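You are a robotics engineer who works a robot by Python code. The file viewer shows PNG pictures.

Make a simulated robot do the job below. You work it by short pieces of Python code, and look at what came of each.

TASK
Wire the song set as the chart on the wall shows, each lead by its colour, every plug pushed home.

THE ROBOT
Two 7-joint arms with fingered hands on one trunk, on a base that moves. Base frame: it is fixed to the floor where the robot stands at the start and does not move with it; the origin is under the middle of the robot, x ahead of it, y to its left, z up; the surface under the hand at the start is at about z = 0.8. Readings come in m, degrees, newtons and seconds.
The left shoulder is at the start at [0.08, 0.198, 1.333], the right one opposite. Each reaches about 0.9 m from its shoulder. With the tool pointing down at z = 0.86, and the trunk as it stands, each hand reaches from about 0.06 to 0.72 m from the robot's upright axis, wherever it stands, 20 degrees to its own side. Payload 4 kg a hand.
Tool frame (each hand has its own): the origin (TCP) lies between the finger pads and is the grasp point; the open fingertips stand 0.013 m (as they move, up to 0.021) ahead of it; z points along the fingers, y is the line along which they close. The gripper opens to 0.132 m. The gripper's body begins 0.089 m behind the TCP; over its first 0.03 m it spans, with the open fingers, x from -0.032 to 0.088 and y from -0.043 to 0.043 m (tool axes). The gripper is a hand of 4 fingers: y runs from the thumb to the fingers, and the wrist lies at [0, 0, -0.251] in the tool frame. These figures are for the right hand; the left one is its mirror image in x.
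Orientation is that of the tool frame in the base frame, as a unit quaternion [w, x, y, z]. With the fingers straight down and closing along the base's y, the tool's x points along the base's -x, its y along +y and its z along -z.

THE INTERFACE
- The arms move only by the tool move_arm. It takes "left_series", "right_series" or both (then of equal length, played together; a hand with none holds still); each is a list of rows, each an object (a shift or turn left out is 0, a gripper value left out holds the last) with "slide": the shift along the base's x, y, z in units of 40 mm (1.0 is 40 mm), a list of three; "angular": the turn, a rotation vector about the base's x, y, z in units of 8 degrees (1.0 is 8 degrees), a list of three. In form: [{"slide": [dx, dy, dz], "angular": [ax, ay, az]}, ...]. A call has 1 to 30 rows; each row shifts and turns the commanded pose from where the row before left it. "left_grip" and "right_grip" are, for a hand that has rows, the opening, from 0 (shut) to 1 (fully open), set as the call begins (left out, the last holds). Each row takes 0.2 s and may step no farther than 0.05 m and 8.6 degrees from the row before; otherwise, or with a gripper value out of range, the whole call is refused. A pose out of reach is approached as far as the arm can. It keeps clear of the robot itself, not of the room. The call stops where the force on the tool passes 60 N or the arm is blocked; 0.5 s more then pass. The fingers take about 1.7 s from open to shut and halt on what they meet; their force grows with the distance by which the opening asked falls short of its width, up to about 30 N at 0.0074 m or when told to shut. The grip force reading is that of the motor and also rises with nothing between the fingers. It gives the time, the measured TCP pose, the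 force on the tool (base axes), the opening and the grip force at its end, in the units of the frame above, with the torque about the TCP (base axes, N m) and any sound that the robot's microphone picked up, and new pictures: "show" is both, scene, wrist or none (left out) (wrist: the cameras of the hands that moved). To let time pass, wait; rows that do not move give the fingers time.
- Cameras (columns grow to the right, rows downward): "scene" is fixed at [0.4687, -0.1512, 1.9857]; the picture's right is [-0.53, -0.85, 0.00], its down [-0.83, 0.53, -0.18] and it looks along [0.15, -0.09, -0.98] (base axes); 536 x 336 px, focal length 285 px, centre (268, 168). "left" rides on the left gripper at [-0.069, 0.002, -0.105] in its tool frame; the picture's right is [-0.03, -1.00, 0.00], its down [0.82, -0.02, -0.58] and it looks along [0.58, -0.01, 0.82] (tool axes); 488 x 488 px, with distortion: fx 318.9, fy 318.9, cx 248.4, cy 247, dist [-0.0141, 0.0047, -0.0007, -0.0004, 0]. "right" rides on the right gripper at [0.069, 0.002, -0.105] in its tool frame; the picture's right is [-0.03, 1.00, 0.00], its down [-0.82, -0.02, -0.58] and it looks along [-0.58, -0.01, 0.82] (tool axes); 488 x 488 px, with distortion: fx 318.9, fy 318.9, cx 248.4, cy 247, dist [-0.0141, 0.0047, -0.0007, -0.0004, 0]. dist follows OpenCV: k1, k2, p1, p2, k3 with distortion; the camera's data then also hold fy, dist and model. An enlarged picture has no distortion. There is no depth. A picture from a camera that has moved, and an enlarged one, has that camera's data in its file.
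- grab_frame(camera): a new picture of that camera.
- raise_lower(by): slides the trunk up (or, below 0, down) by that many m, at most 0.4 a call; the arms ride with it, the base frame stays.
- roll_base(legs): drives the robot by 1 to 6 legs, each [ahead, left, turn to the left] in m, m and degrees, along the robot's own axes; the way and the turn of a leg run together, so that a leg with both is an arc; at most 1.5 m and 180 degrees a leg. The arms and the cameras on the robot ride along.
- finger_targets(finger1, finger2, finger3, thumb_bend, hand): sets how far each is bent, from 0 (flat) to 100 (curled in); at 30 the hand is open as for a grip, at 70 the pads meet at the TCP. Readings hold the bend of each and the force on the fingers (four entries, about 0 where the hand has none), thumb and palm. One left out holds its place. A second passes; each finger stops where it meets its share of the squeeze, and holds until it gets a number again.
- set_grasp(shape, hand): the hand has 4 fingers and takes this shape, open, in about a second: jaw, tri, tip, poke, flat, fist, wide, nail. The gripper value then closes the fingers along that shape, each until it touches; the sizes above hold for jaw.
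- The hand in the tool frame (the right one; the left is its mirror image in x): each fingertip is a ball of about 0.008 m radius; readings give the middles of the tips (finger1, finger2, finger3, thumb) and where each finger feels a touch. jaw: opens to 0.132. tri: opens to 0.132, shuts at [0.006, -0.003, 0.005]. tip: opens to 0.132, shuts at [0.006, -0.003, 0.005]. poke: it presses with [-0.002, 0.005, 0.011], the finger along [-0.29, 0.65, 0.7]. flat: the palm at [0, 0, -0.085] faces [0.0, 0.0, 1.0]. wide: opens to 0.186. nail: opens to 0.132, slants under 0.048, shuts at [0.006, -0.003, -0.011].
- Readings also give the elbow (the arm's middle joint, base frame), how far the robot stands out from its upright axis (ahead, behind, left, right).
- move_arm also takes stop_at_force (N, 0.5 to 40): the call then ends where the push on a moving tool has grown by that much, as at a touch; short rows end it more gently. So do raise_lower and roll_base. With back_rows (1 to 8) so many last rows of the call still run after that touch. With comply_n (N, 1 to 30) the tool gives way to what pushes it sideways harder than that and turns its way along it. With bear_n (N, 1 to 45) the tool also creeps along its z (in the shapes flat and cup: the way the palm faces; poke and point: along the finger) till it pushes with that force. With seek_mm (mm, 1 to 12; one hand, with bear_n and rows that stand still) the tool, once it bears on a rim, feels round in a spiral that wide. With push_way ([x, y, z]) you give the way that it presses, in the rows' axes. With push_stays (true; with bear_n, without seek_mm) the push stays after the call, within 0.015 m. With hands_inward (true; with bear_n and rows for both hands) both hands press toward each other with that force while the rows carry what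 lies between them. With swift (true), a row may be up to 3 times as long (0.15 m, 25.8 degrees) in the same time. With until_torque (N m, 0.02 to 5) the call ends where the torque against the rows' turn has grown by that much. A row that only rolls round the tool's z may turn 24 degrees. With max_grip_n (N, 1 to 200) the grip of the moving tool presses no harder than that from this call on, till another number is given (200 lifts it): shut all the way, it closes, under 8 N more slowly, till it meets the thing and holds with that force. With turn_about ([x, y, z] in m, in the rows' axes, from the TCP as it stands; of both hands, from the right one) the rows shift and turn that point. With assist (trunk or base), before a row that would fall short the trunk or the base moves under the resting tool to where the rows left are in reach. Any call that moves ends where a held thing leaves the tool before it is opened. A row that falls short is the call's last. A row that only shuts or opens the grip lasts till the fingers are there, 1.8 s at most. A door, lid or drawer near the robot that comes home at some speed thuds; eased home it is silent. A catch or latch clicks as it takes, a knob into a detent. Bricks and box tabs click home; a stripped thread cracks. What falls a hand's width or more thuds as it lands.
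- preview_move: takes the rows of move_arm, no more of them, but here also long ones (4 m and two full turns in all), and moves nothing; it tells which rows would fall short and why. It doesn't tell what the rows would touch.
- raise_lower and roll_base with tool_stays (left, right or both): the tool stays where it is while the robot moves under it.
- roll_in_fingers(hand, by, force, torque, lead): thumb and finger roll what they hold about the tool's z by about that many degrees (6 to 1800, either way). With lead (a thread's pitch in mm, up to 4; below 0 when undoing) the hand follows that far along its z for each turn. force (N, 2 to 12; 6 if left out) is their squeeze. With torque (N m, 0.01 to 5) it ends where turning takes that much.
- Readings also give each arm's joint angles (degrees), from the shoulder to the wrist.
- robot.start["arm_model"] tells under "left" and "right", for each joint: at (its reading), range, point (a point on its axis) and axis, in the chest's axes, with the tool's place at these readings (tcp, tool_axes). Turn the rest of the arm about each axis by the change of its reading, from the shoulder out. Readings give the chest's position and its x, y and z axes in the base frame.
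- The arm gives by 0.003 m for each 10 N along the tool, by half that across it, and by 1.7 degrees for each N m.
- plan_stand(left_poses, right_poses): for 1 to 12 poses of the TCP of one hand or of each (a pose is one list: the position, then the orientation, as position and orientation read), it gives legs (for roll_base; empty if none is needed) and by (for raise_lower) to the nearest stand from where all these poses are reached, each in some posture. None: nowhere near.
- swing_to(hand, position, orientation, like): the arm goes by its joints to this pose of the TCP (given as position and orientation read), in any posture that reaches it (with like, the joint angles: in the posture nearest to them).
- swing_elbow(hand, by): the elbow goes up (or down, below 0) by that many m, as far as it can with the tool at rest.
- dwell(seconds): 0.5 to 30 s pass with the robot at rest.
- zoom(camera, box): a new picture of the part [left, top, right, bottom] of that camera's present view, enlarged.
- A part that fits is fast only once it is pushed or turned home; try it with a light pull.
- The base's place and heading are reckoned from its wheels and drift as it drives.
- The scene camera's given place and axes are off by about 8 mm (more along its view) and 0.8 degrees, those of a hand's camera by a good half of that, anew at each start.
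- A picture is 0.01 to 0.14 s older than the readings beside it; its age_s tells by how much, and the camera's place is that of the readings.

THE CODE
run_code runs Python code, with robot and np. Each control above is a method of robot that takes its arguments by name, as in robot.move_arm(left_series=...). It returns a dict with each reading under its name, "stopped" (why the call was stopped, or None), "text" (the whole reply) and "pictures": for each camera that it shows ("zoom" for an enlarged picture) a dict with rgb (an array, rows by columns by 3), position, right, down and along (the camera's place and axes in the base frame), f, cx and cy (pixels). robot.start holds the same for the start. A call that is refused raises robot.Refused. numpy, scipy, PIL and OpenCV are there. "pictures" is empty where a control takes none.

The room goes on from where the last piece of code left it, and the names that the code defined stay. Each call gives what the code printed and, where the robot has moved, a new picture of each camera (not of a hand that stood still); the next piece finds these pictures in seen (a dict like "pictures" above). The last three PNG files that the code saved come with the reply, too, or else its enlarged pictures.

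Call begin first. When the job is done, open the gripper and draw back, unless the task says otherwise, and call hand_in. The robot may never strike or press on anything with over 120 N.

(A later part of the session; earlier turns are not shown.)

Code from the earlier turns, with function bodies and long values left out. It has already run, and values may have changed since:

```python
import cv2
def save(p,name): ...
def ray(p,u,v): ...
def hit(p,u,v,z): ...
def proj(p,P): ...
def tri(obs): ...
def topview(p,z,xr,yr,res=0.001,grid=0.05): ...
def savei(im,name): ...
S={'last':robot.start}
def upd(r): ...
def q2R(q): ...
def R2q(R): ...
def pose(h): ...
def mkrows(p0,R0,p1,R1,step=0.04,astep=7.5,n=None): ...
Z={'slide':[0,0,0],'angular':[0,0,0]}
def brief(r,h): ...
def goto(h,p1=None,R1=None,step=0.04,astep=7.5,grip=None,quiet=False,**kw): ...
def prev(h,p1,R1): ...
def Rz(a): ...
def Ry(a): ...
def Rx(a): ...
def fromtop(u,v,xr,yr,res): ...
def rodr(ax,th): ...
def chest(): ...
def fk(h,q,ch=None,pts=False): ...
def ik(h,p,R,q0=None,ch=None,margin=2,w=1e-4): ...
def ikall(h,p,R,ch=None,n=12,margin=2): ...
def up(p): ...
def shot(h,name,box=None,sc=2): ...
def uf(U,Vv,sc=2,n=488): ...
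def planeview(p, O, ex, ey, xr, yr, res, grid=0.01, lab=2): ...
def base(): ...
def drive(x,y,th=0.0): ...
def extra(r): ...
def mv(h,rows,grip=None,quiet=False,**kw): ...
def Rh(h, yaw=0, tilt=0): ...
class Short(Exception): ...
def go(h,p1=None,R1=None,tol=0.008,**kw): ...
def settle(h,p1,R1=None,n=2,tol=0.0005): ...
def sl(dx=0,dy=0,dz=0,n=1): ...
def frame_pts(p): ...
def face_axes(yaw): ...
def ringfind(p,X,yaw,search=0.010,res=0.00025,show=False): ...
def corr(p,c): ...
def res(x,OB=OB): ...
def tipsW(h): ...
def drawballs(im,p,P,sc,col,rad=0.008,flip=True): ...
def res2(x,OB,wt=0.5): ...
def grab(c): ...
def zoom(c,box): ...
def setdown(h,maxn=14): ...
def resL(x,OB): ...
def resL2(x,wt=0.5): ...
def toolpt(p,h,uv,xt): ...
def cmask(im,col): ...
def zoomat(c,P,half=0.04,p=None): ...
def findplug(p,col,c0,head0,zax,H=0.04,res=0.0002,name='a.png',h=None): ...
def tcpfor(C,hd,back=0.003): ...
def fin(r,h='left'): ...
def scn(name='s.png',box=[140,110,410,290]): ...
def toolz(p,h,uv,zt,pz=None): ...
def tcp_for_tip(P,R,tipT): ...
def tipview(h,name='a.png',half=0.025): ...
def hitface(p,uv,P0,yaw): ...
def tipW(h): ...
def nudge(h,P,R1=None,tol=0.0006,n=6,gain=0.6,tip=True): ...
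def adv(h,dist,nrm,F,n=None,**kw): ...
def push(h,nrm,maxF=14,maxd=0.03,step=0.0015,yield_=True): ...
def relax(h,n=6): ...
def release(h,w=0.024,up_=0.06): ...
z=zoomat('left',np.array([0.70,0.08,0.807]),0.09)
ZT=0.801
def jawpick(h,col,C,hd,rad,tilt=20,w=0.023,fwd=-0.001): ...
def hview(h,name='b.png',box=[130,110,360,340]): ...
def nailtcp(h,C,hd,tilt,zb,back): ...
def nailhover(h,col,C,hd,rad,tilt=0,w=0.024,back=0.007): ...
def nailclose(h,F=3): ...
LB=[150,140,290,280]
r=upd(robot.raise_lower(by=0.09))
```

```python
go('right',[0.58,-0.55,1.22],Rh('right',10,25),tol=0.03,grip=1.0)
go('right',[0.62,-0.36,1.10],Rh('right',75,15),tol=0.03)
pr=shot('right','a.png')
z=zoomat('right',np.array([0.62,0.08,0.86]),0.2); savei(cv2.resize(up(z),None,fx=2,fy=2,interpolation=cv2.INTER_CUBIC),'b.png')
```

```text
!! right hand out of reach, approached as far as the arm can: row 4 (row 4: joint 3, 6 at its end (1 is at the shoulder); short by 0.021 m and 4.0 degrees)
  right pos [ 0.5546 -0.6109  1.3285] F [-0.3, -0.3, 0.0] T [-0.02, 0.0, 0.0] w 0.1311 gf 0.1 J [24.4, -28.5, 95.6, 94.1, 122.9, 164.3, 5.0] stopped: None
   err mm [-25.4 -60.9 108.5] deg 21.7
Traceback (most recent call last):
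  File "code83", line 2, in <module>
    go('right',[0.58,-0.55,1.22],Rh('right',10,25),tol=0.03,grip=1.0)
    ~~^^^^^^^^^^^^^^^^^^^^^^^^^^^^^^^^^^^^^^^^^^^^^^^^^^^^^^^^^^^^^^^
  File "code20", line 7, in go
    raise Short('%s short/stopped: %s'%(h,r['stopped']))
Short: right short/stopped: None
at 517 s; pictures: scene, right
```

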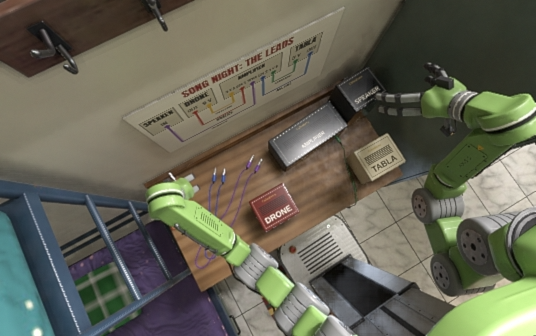

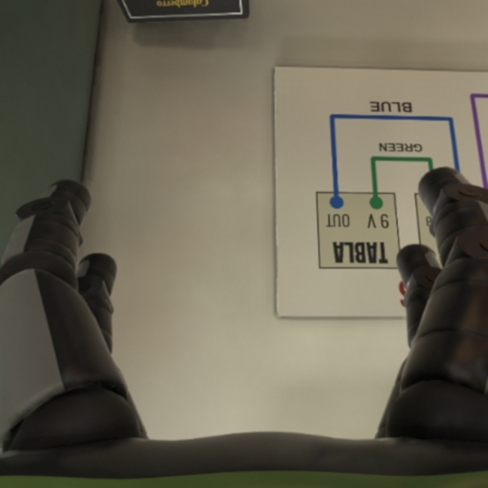

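```python
go('right',[0.60,-0.52,1.16],Rh('right',0,40),tol=0.03)
go('right',[0.62,-0.42,1.10],Rh('right',30,20),tol=0.03)
go('right',[0.63,-0.34,1.08],Rh('right',80,15),tol=0.03)
pr=shot('right','a.png')
def watch(P=[0.62,0.08,0.88],half=0.2,name='b.png',c='right'):
    z=zoomat(c,np.array(P),half); savei(cv2.resize(up(z),None,fx=2,fy=2,interpolation=cv2.INTER_CUBIC),name); return z
z=watch()
```

```text
right pos [ 0.5995 -0.5175  1.16  ] F [-0.6, 0.5, -0.8] T [-0.01, 0.0, -0.04] w 0.1312 gf 0.1 J [1.4, -24.3, 55.9, 112.0, 133.9, 130.2, 42.0] stopped: None
   err mm [-0.5  2.5  0. ] deg 0.2
  right pos [ 0.6195 -0.4208  1.0984] F [-0.3, -0.5, -0.6] T [0.0, 0.0, -0.03] w 0.1312 gf 0.1 J [-7.5, -14.0, 63.9, 79.9, 131.3, 144.1, 14.3] stopped: None
   err mm [-0.5 -0.8 -1.6] deg 0.24
  right pos [ 0.6307 -0.3414  1.0818] F [0.3, 0.1, 0.2] T [0.03, -0.02, -0.01] w 0.1312 gf 0.0 J [-13.6, 0.0, 66.5, 52.5, 135.8, 146.9, -29.3] stopped: None
   err mm [ 0.7 -1.4  1.8] deg 0.18
at 528 s; pictures: scene, right, a.png, b.png
```

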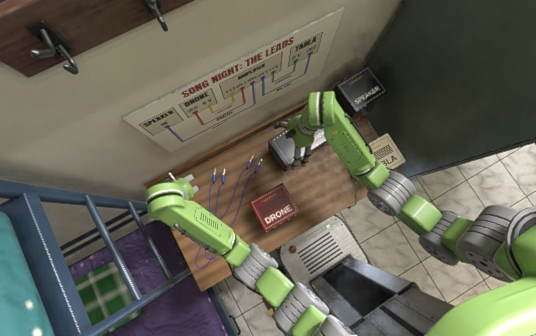

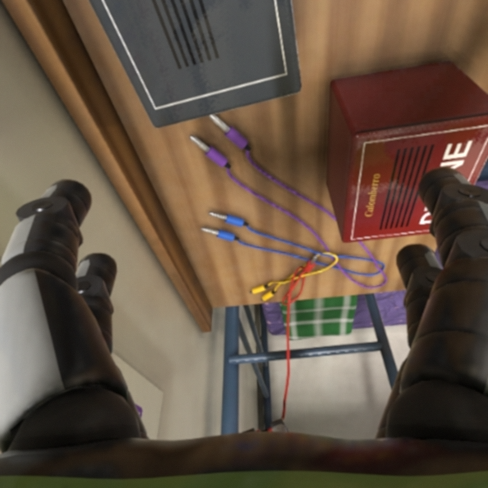

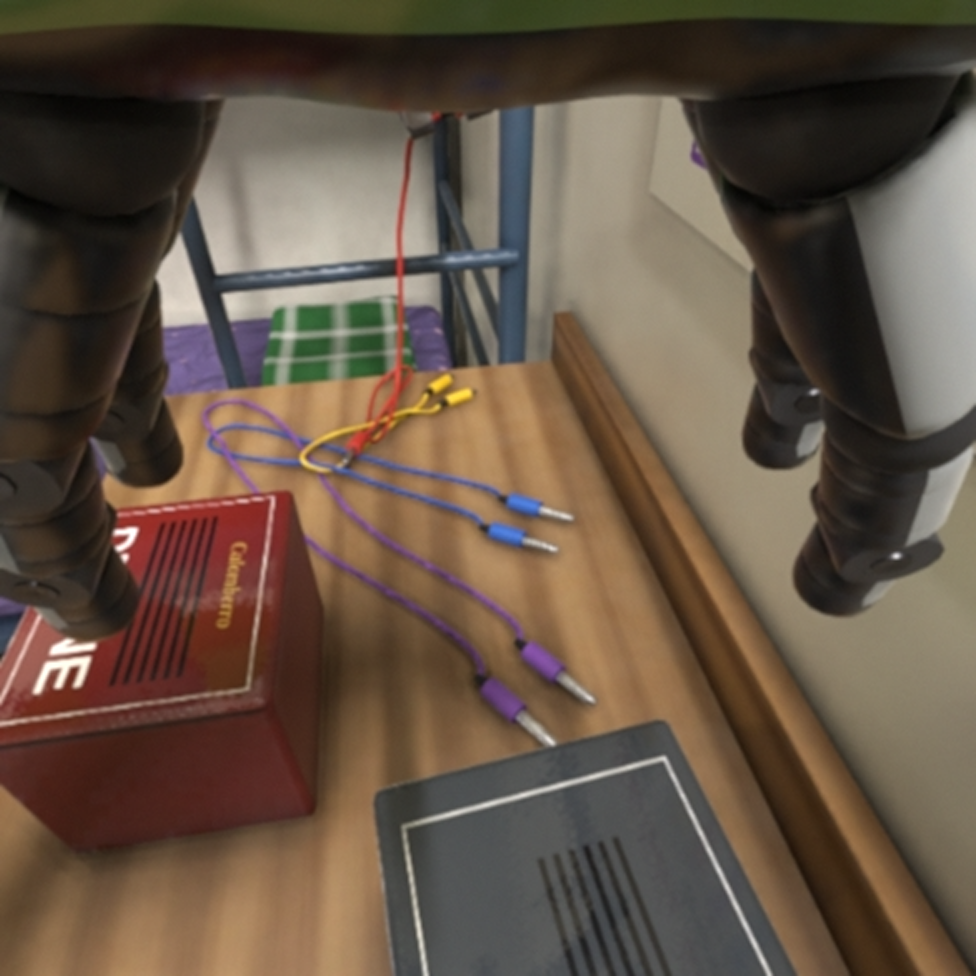

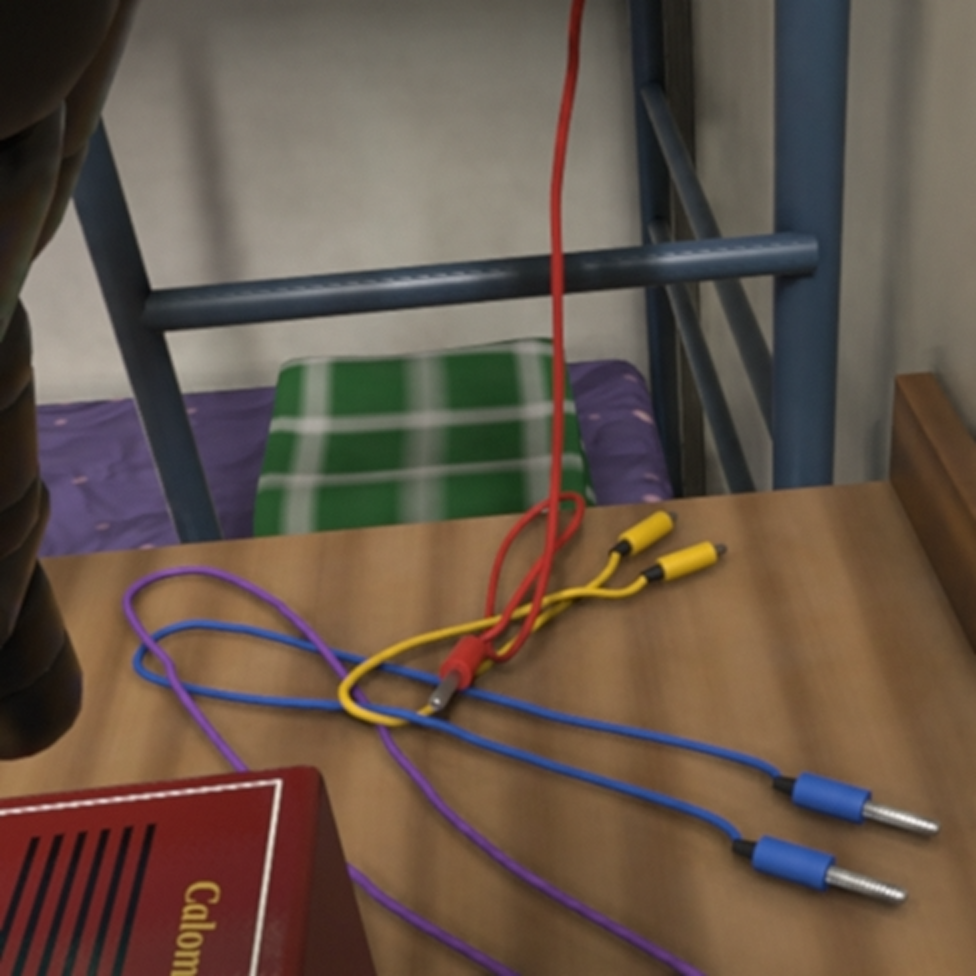

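```python
go('left',[0.68,0.05,1.20],Rh('left',5,32),step=0.01,tol=0.02); fin(S['last'])
watch([0.63,0.08,0.86],0.13,'a.png')
go('left',[0.68,0.05,1.28],Rh('left',5,42),step=0.01,tol=0.02); fin(S['last'])
watch([0.63,0.08,0.86],0.13,'b.png')
```

```text
left pos [0.6772 0.0497 1.1998] F [-0.5, 0.8, -0.8] T [0.0, 0.0, -0.02] w 0.0017 gf 30.0 J [23.0, 13.9, 38.8, 93.6, 124.8, 154.2, 13.7] stopped: None
   err mm [-2.8 -0.3 -0.2] deg 0.23
   mean None ff [0.1, 25.3, 24.3, 0.0, 0.0, 0.0] tips [[-0.0184, 0.0038, -0.0106], [0.018, 0.0116, -0.0127], [0.0181, -0.0114, -0.0132], [-0.0179, -0.0093, -0.0107]]
  left pos [0.6812 0.0489 1.2811] F [0.1, -0.4, -0.6] T [0.03, -0.02, 0.03] w 0.0018 gf 29.9 J [24.7, 15.7, 42.7, 97.8, 129.5, 153.5, 16.8] stopped: None
   err mm [ 1.2 -1.1  1.1] deg 0.15
   mean None ff [0.0, 25.4, 24.3, 0.0, 0.1, 0.0] tips [[-0.0184, 0.0038, -0.0106], [0.018, 0.0116, -0.0127], [0.0181, -0.0114, -0.0132], [-0.0179, -0.0087, -0.0099]]
at 540 s; pictures: scene, left, a.png, b.png
```

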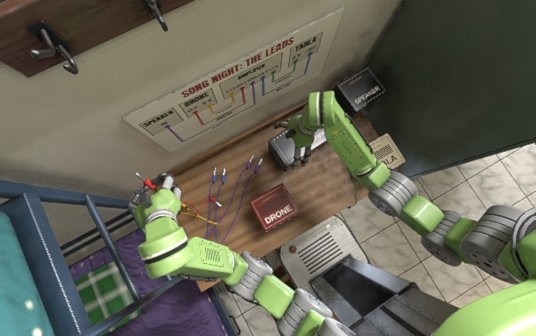

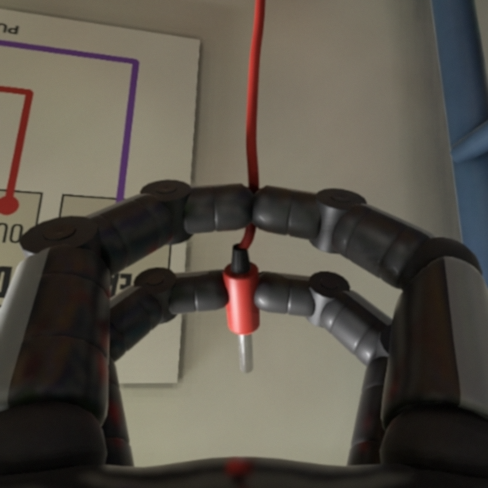

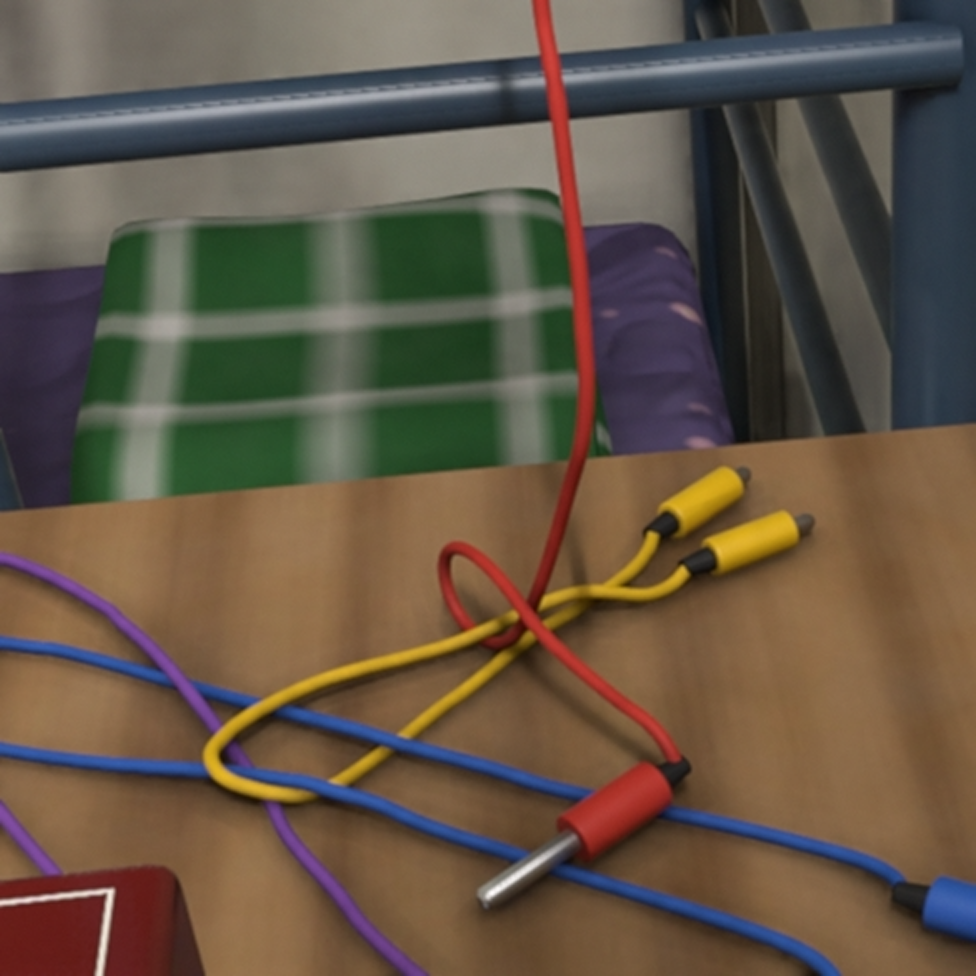

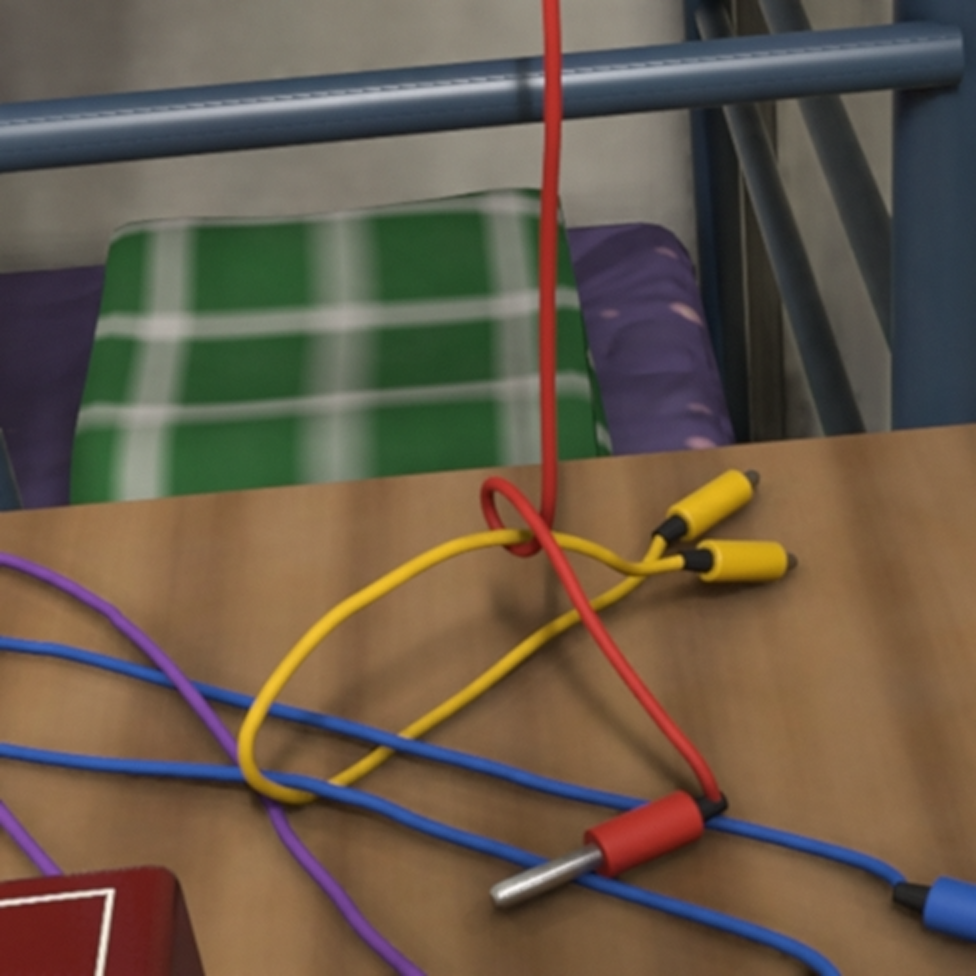

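```python
go('left',[0.68,0.04,1.34],Rh('left',5,48),step=0.008,tol=0.02)
watch([0.64,0.06,0.88],0.13,'a.png')
go('left',[0.68,0.03,1.39],Rh('left',5,53),step=0.008,tol=0.02); fin(S['last'])
watch([0.64,0.06,0.90],0.13,'b.png')
```

```text
left pos [0.6805 0.0397 1.3394] F [-0.4, 0.0, -0.5] T [-0.03, 0.0, -0.01] w 0.0018 gf 29.6 J [24.6, 16.2, 49.3, 96.7, 131.5, 153.3, 19.4] stopped: None
   err mm [ 0.5 -0.3 -0.6] deg 0.5
  left pos [0.6793 0.0289 1.3899] F [-0.1, 0.6, -0.9] T [-0.01, -0.02, 0.03] w 0.0019 gf 29.7 J [23.5, 19.1, 52.8, 96.3, 129.9, 155.0, 19.6] stopped: None
   err mm [-0.7 -1.1 -0.1] deg 0.18
   mean None ff [0.1, 25.2, 24.4, 0.0, 0.1, 0.0] tips [[-0.0184, 0.0038, -0.0106], [0.018, 0.0116, -0.0127], [0.0181, -0.0114, -0.0132], [-0.0179, -0.0087, -0.0099]]
at 550 s; pictures: scene, left, a.png, b.png
```

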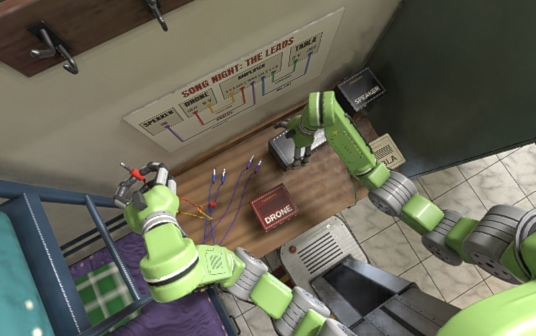

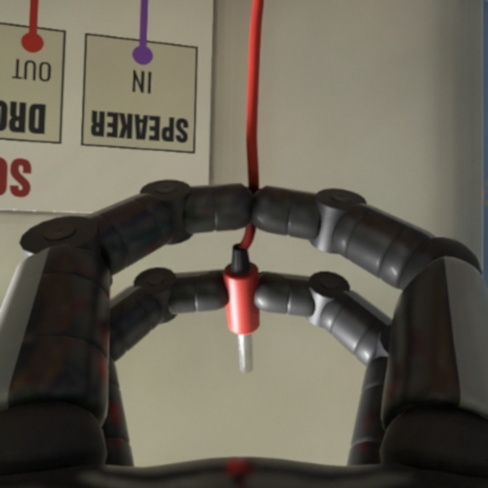

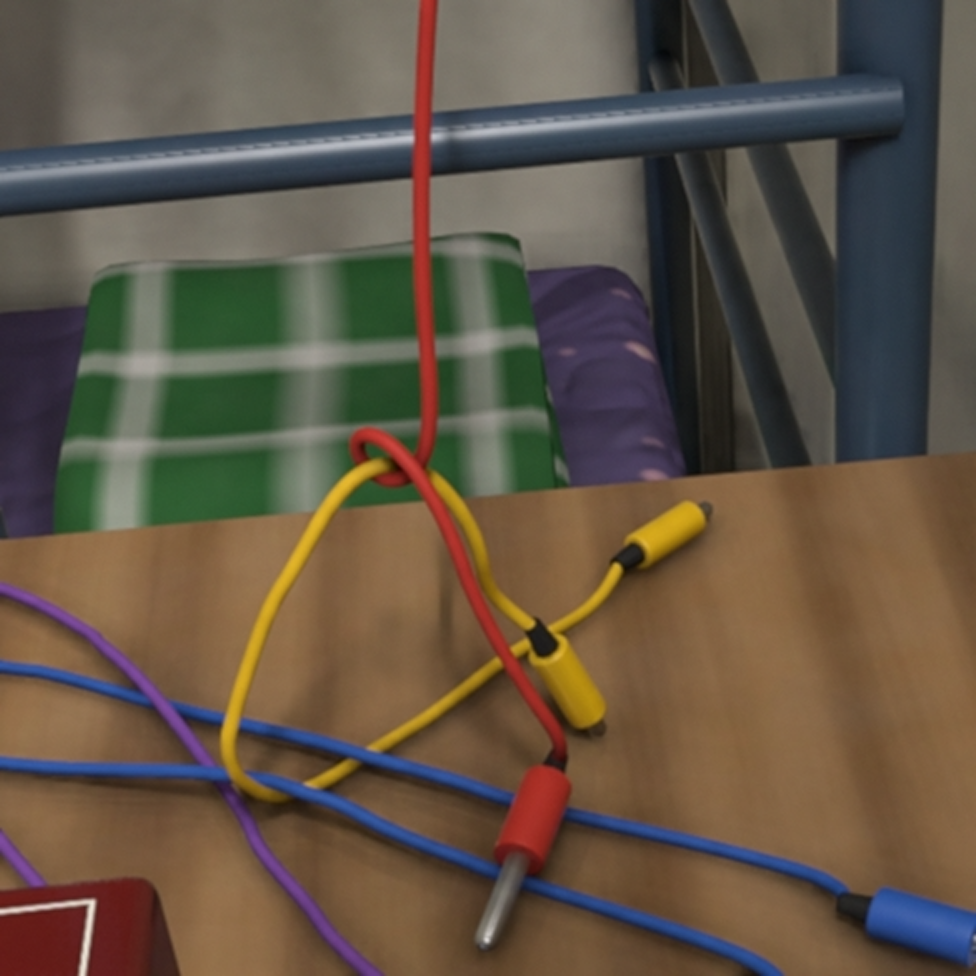

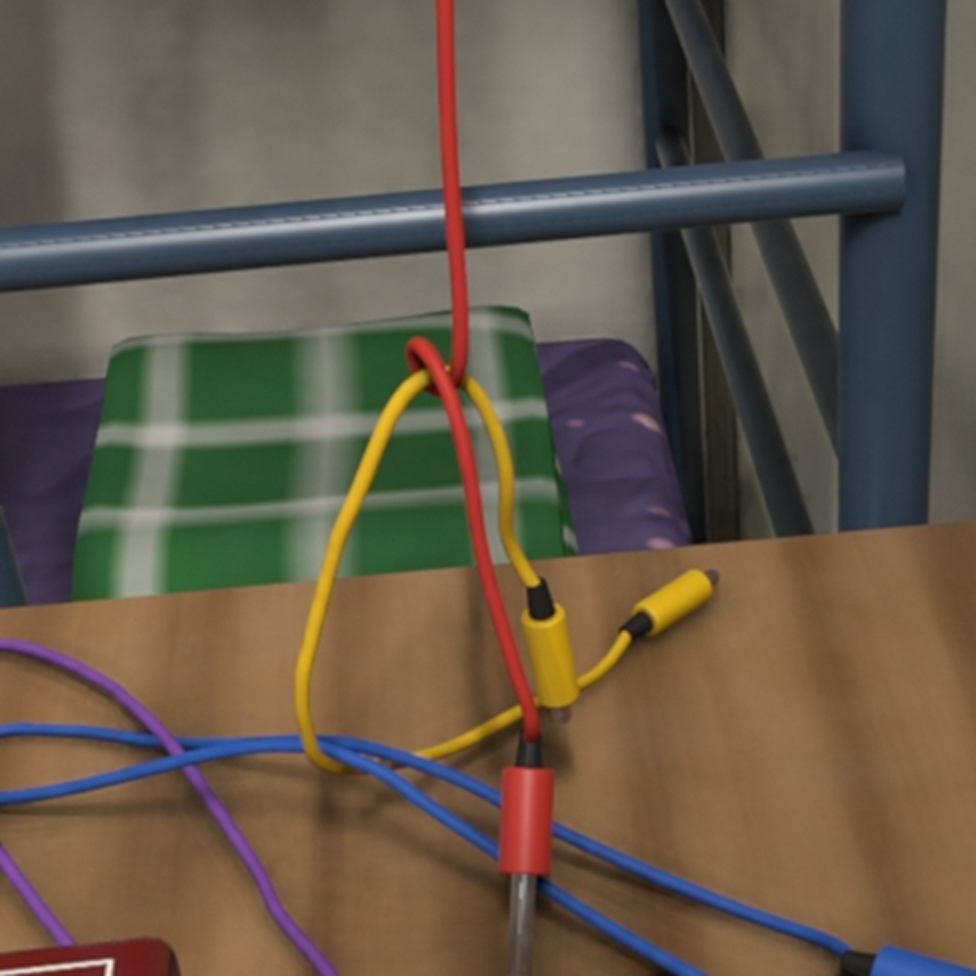

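```python
go('left',[0.68,0.02,1.26],Rh('left',5,40),step=0.01,tol=0.02)
watch([0.64,0.06,0.86],0.13,'a.png')
go('right',[0.58,-0.55,1.08],Rh('right',80,12),tol=0.03)
go('right',[0.52,-0.66,1.04],Rh('right',80,12),tol=0.03)
go('left',[0.63,-0.16,1.17],Rh('left',0,28),step=0.015,tol=0.02)
go('left',[0.57,-0.30,1.03],Rh('left',0,8),step=0.015,tol=0.02); fin(S['last'])
scn('s.png',LB)
```

```text
left pos [0.6803 0.0221 1.2596] F [0.4, 0.1, 0.4] T [0.04, 0.0, -0.02] w 0.0019 gf 30.2 J [20.5, 10.8, 44.2, 98.2, 129.2, 149.6, 20.9] stopped: None
   err mm [ 0.3  2.1 -0.4] deg 0.36
  right pos [ 0.5795 -0.5505  1.082 ] F [-0.9, 0.0, 0.4] T [0.02, -0.01, -0.01] w 0.1312 gf 0.1 J [12.8, -19.9, 84.8, 50.0, 128.8, 153.4, -62.1] stopped: None
   err mm [-0.5 -0.5  2. ] deg 0.32
  right pos [ 0.5205 -0.6612  1.0392] F [0.0, 0.9, -0.2] T [0.01, -0.01, -0.02] w 0.1312 gf 0.0 J [30.7, -26.3, 84.7, 50.6, 131.8, 148.2, -76.5] stopped: None
   err mm [ 0.5 -1.2 -0.8] deg 0.38
  left pos [ 0.6297 -0.1617  1.17  ] F [0.2, -0.3, -0.2] T [0.01, -0.04, 0.0] w 0.0011 gf 30.5 J [-7.5, -8.5, 53.6, 97.3, 111.7, 152.6, 31.4] stopped: None
   err mm [-0.3 -1.7  0. ] deg 0.47
  left pos [ 0.5702 -0.2988  1.0301] F [0.1, 0.6, -1.3] T [-0.02, 0.01, 0.0] w 0.0004 gf 29.8 J [-26.7, -3.7, 39.5, 85.7, 113.3, 151.3, 52.0] stopped: None
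   err mm [0.2 1.2 0.1] deg 0.32
   mean None ff [0.0, 26.4, 25.8, 0.1, 0.1, 0.0] tips [[-0.0184, 0.0038, -0.0106], [0.018, 0.0116, -0.0127], [0.0181, -0.0114, -0.0132], [-0.0184, -0.009, -0.0106]]
at 571 s; pictures: scene, right, left, a.png, s.png
```

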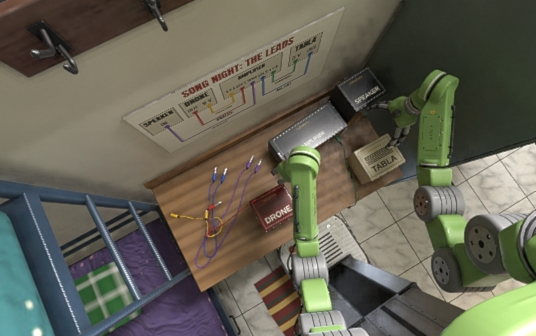

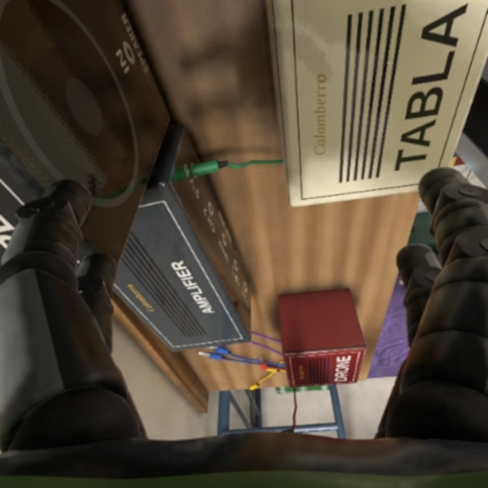

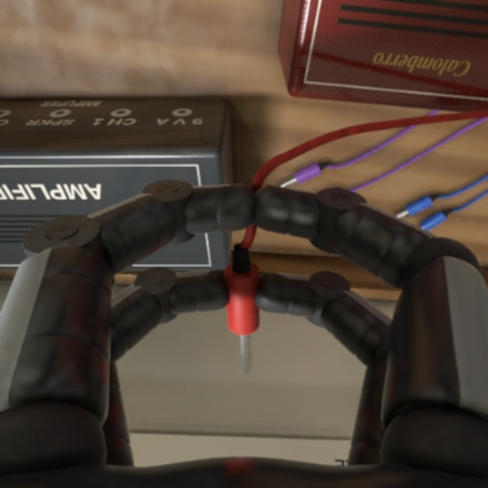

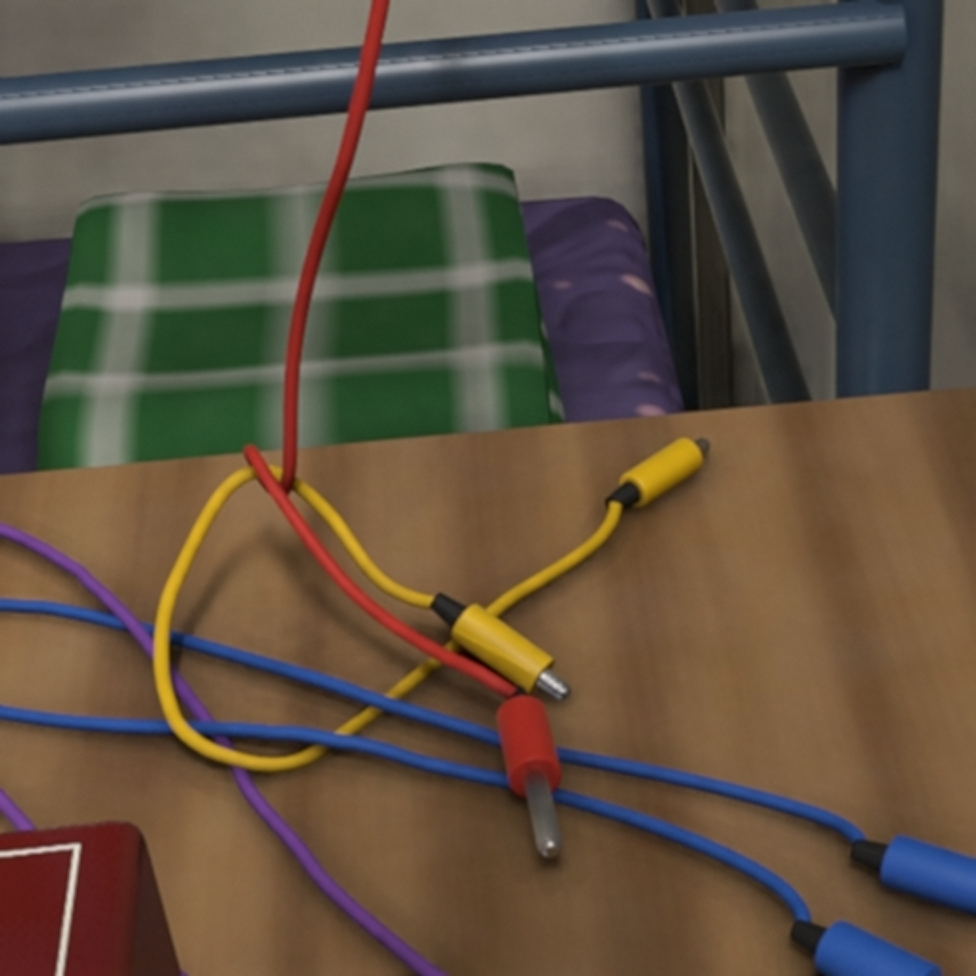

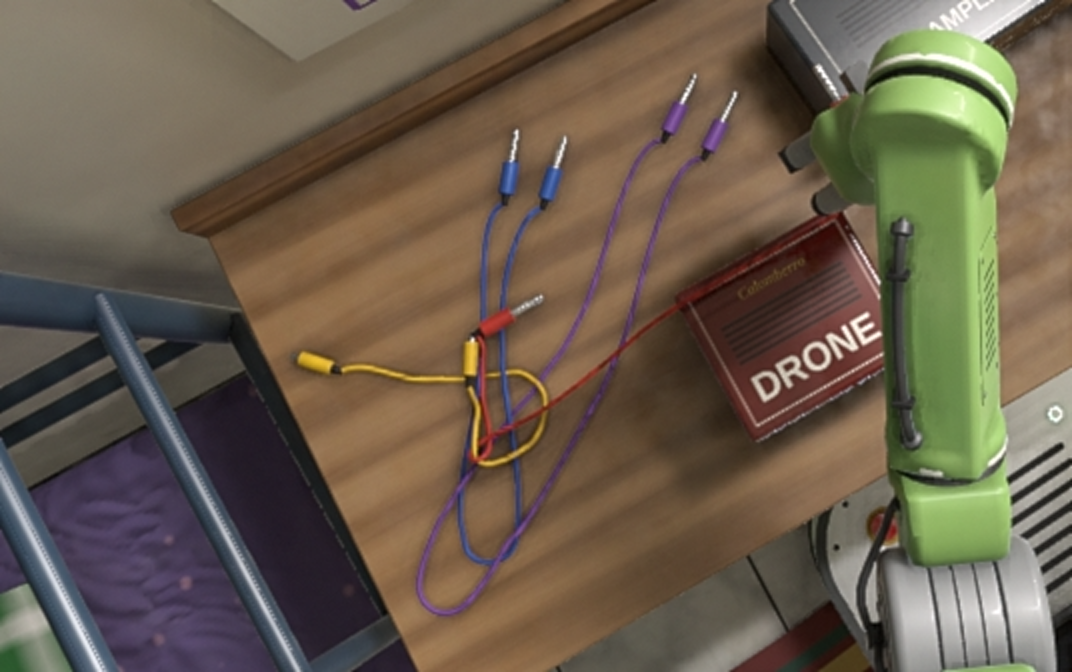

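```python
go('left',[0.52,-0.31,0.97],Rh('left',0,0),step=0.015,tol=0.02)
go('right',[0.55,-0.56,1.02],Rh('right',88,14),tol=0.03)
upd(robot.dwell(seconds=0.6))
def inhand(h,half=0.04,ahead=0.035):
    p,R=pose(h); sx=1 if h=='left' else -1
    z=zoomat(h,p+R.apply([ahead*sx,0,-0.011]),half); savei(cv2.resize(up(z),None,fx=2,fy=2,interpolation=cv2.INTER_CUBIC),'b.png')
    savei(planeview(z,p+R.apply([0,0,-0.012]),R.apply([0,sx,0]),R.apply([sx,0,0]),(-0.02,0.02),(-0.005,0.085),0.0001,0.005),'b.png'); return z
def sideview(h,c):
    p,R=pose(h); sx=1 if h=='left' else -1
    z=zoomat(c,p+R.apply([0.03*sx,0,-0.011]),0.06)
    savei(planeview(z,p,R.apply([sx,0,0]),R.apply([0,0,-1]),(-0.02,0.085),(-0.01,0.035),0.0001,0.005),'c.png'); return z
zl=inhand('left'); zr=sideview('left','right')
```

```text
left pos [ 0.5183 -0.31    0.9704] F [-0.4, 0.8, 0.0] T [0.0, -0.01, -0.02] w 0.0003 gf 29.8 J [-29.5, -4.7, 33.2, 85.9, 115.7, 152.6, 55.4] stopped: None
   err mm [-1.7  0.   0.4] deg 0.47
  right pos [ 0.5518 -0.5573  1.0197] F [-0.3, 1.1, 0.3] T [0.0, 0.01, 0.05] w 0.1312 gf 0.0 J [15.5, -24.1, 76.4, 57.7, 134.5, 148.0, -68.7] stopped: None
   err mm [ 1.8  2.7 -0.3] deg 0.29
at 582 s; pictures: scene, right, left, b.png, c.png
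```

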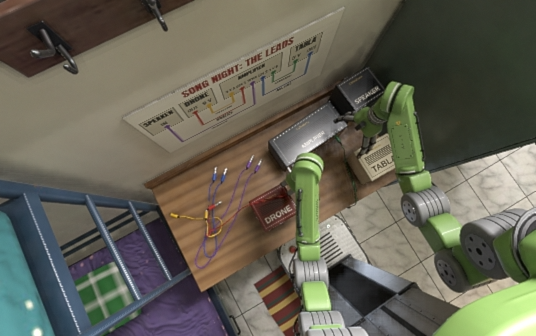

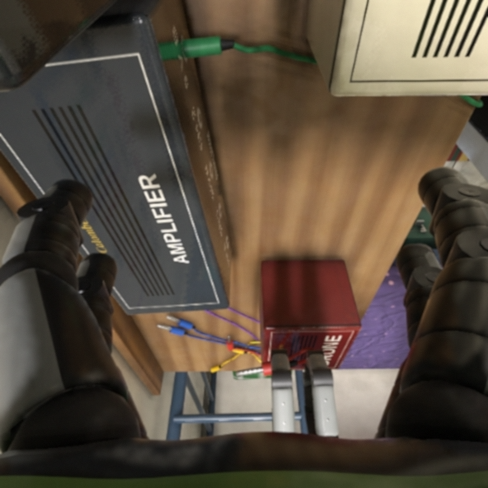

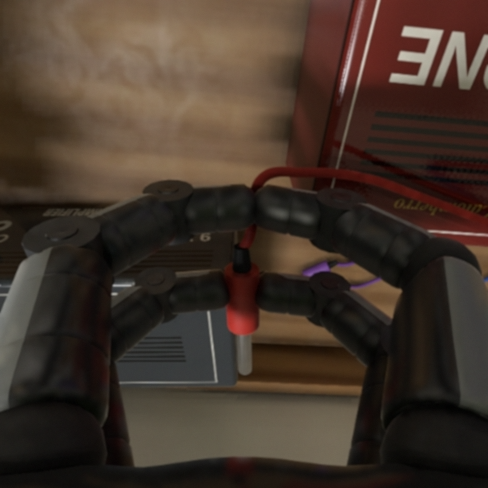

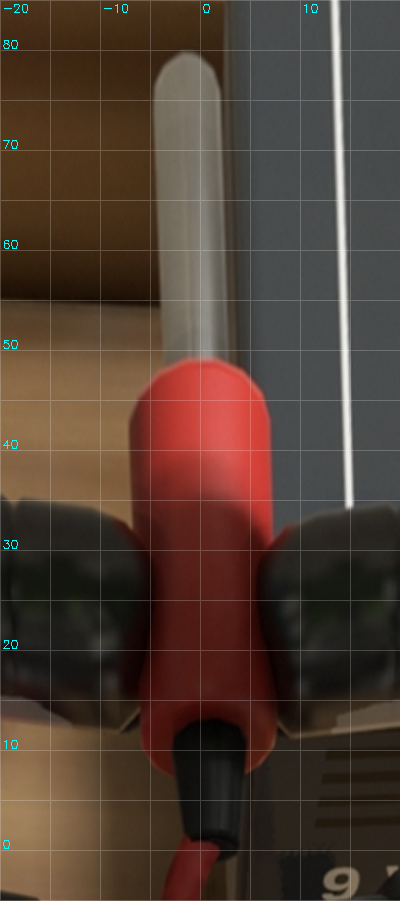

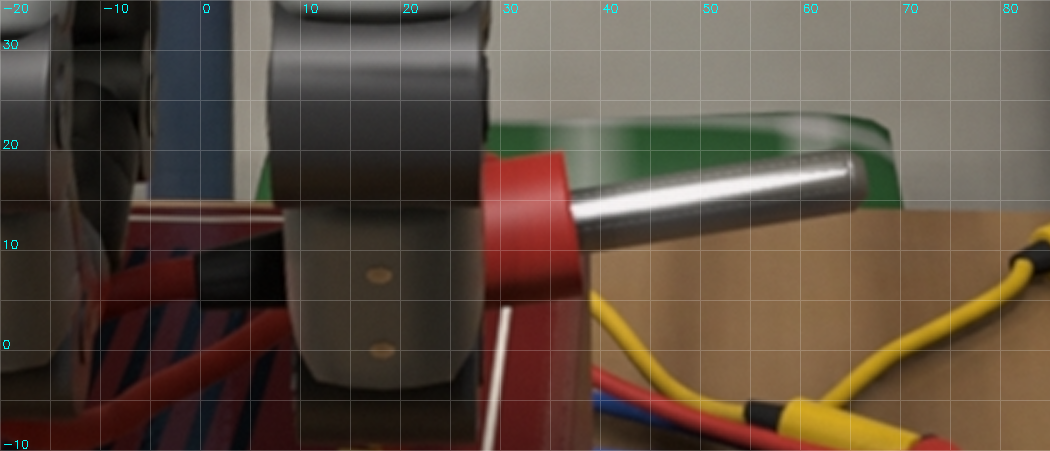

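```python
tipT=np.array([0.0668,-0.0013,-0.0172]); PIT=8.5; YAW=1.7
go('left',[0.53,-0.17,0.98],Rh('left',0,0),step=0.02,tol=0.02)
drive(-0.04,-0.315)
print(pose('left')[0])
go('left',[0.34,-0.13,0.96],Rh('left',-4,0),step=0.02,tol=0.02)
go('left',[0.335,-0.15,0.88],Rh('left',-5,-3),step=0.015,tol=0.02)
upd(robot.dwell(seconds=0.5))
pl=shot('left','a.png')
for n,P in (('OUT',[0.436,-0.16,0.838]),('9V',[0.432,-0.23,0.838])):
    uv,mx,Q,im=ringfind(pl,np.array(P),-3.3,search=0.012); print(n,round(mx,2),np.round(Q,4))
scn('s.png',LB)
```

```text
left pos [ 0.5305 -0.1708  0.9811] F [0.3, -0.1, -0.4] T [0.02, 0.0, -0.03] w 0.0003 gf 30.2 J [-8.5, -16.3, 43.4, 87.8, 115.8, 152.7, 34.8] stopped: None
   err mm [ 0.5 -0.8  1.1] deg 0.43
base [-0.0386, -0.3078, -0.1] None [0.538, 0.275, 0.275, 0.364]
[ 0.3919 -0.165   0.9809]
  left pos [ 0.3411 -0.1296  0.9593] F [-0.4, 0.2, 0.1] T [0.0, 0.01, 0.0] w 0.0003 gf 29.6 J [-3.2, -26.4, 41.5, 97.5, 120.1, 147.6, 29.6] stopped: None
   err mm [ 1.1  0.4 -0.7] deg 0.37
  left pos [ 0.3371 -0.1513  0.8806] F [0.3, -0.7, 0.1] T [0.0, 0.0, 0.0] w 0.0005 gf 30.1 J [-7.2, -18.8, 26.4, 94.5, 131.1, 132.9, 43.1] stopped: None
   err mm [ 2.1 -1.3  0.6] deg 0.19
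OUT 0.46 [ 0.4359 -0.161   0.8324]
9V 0.38 [ 0.4318 -0.2338  0.8274]
at 596 s; pictures: scene, right, left, a.png, s.png
```

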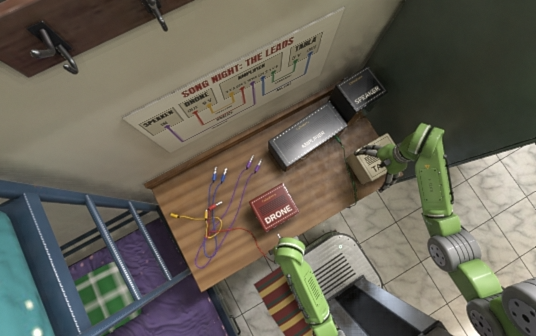

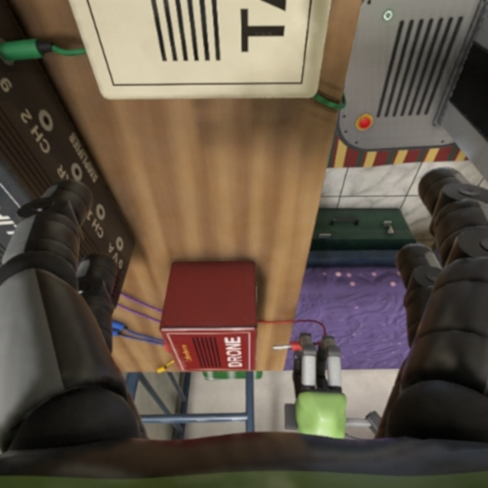

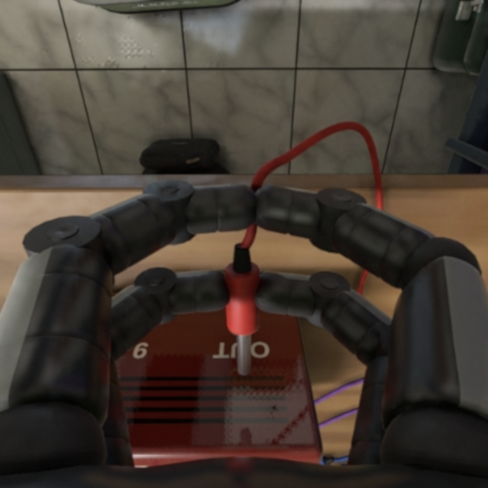

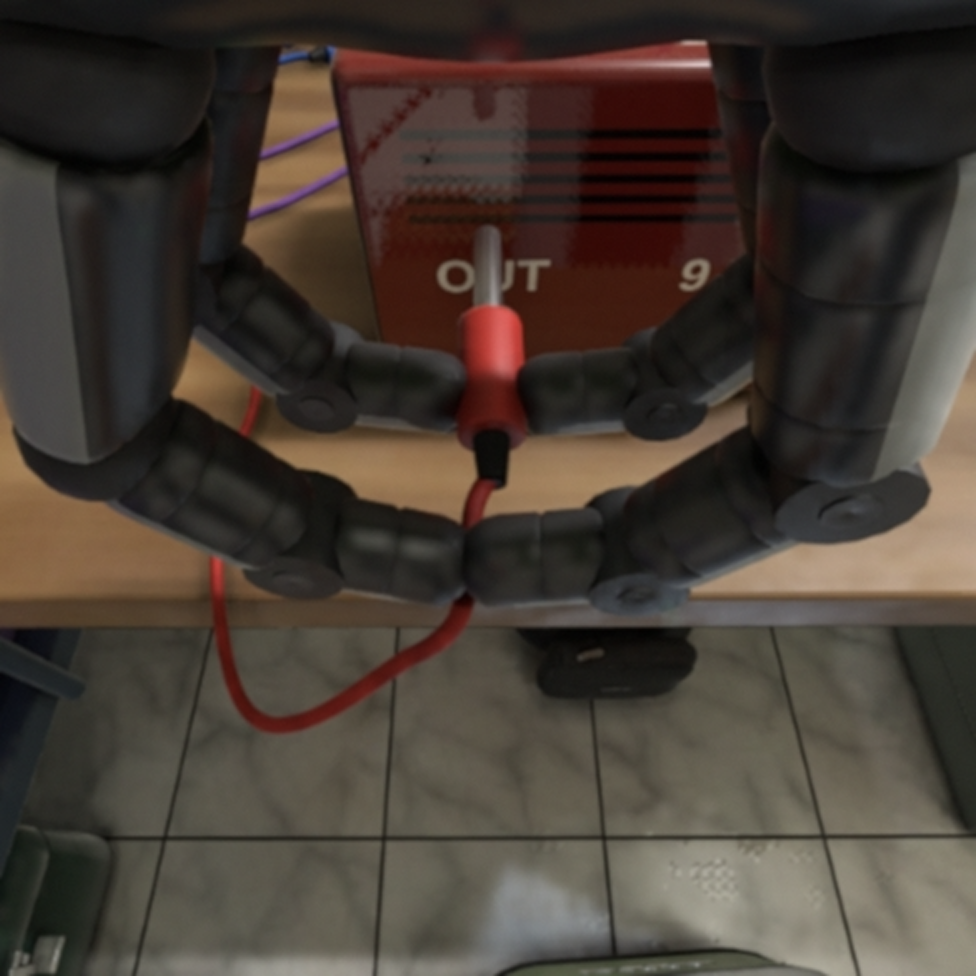

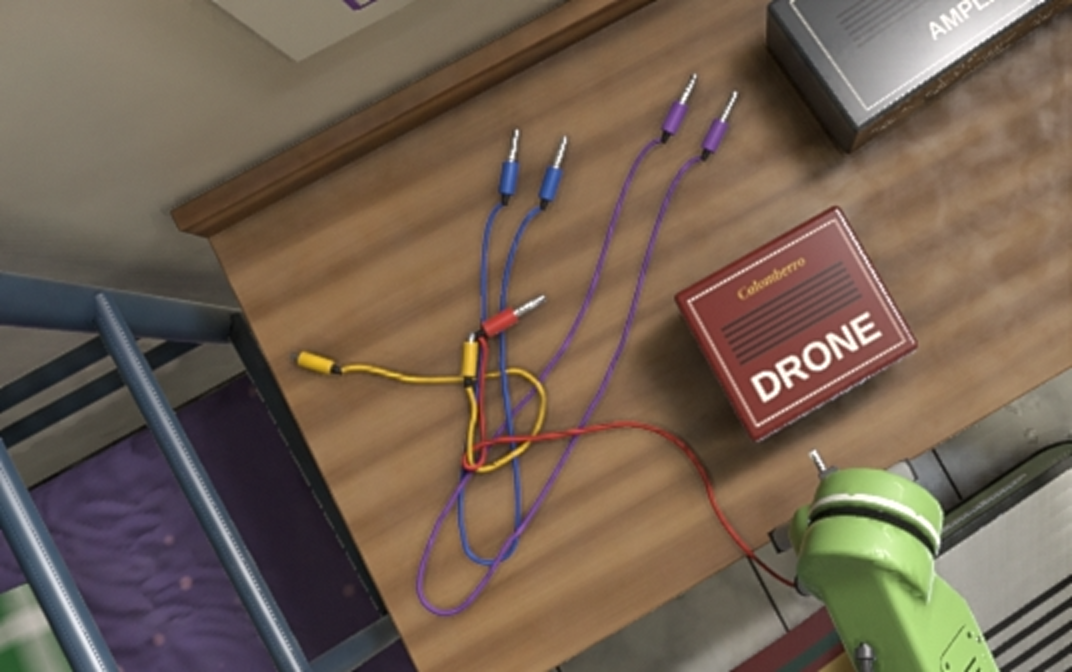

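```python
fy=-3.3; nrm=Rz(fy).apply([1,0,0]); Ri=Rh('left',fy-YAW,-PIT)
Sg=np.array([0.436,-0.156,0.838])
go('left',tcp_for_tip(Sg-0.016*nrm,Ri,tipT),Ri,step=0.012,stop_at_force=5)
nudge('left',Sg-0.016*nrm,Ri)
z=tipview('left','a.png',0.03)
uv,mx,Q,im=ringfind(z,Sg,fy,search=0.008); print(mx,np.round(Q,4))
zr=zoomat('right',Sg-0.015*nrm,0.05)
savei(planeview(zr,Sg,nrm,[0,0,1],(-0.07,0.02),(-0.04,0.03),0.0001,0.005),'c.png')
```

```text
left pos [ 0.3493 -0.15    0.8303] F [-1.0, 0.7, 0.1] T [0.02, -0.02, 0.02] w 0.0005 gf 30.1 J [-6.4, -9.1, 19.8, 82.3, 135.3, 126.8, 46.5] stopped: None
   err mm [-2.3  0.4 -0.6] deg 0.13
  nudged [ 0.4199 -0.1546  0.8387] err [-0.2  0.5  0.7] ang 0.19 n 5 F [0.4, 0.4, 0.4]
0.8294641375541687 [ 0.4359 -0.1579  0.8346]
at 610 s; pictures: scene, left, a.png, c.png
```

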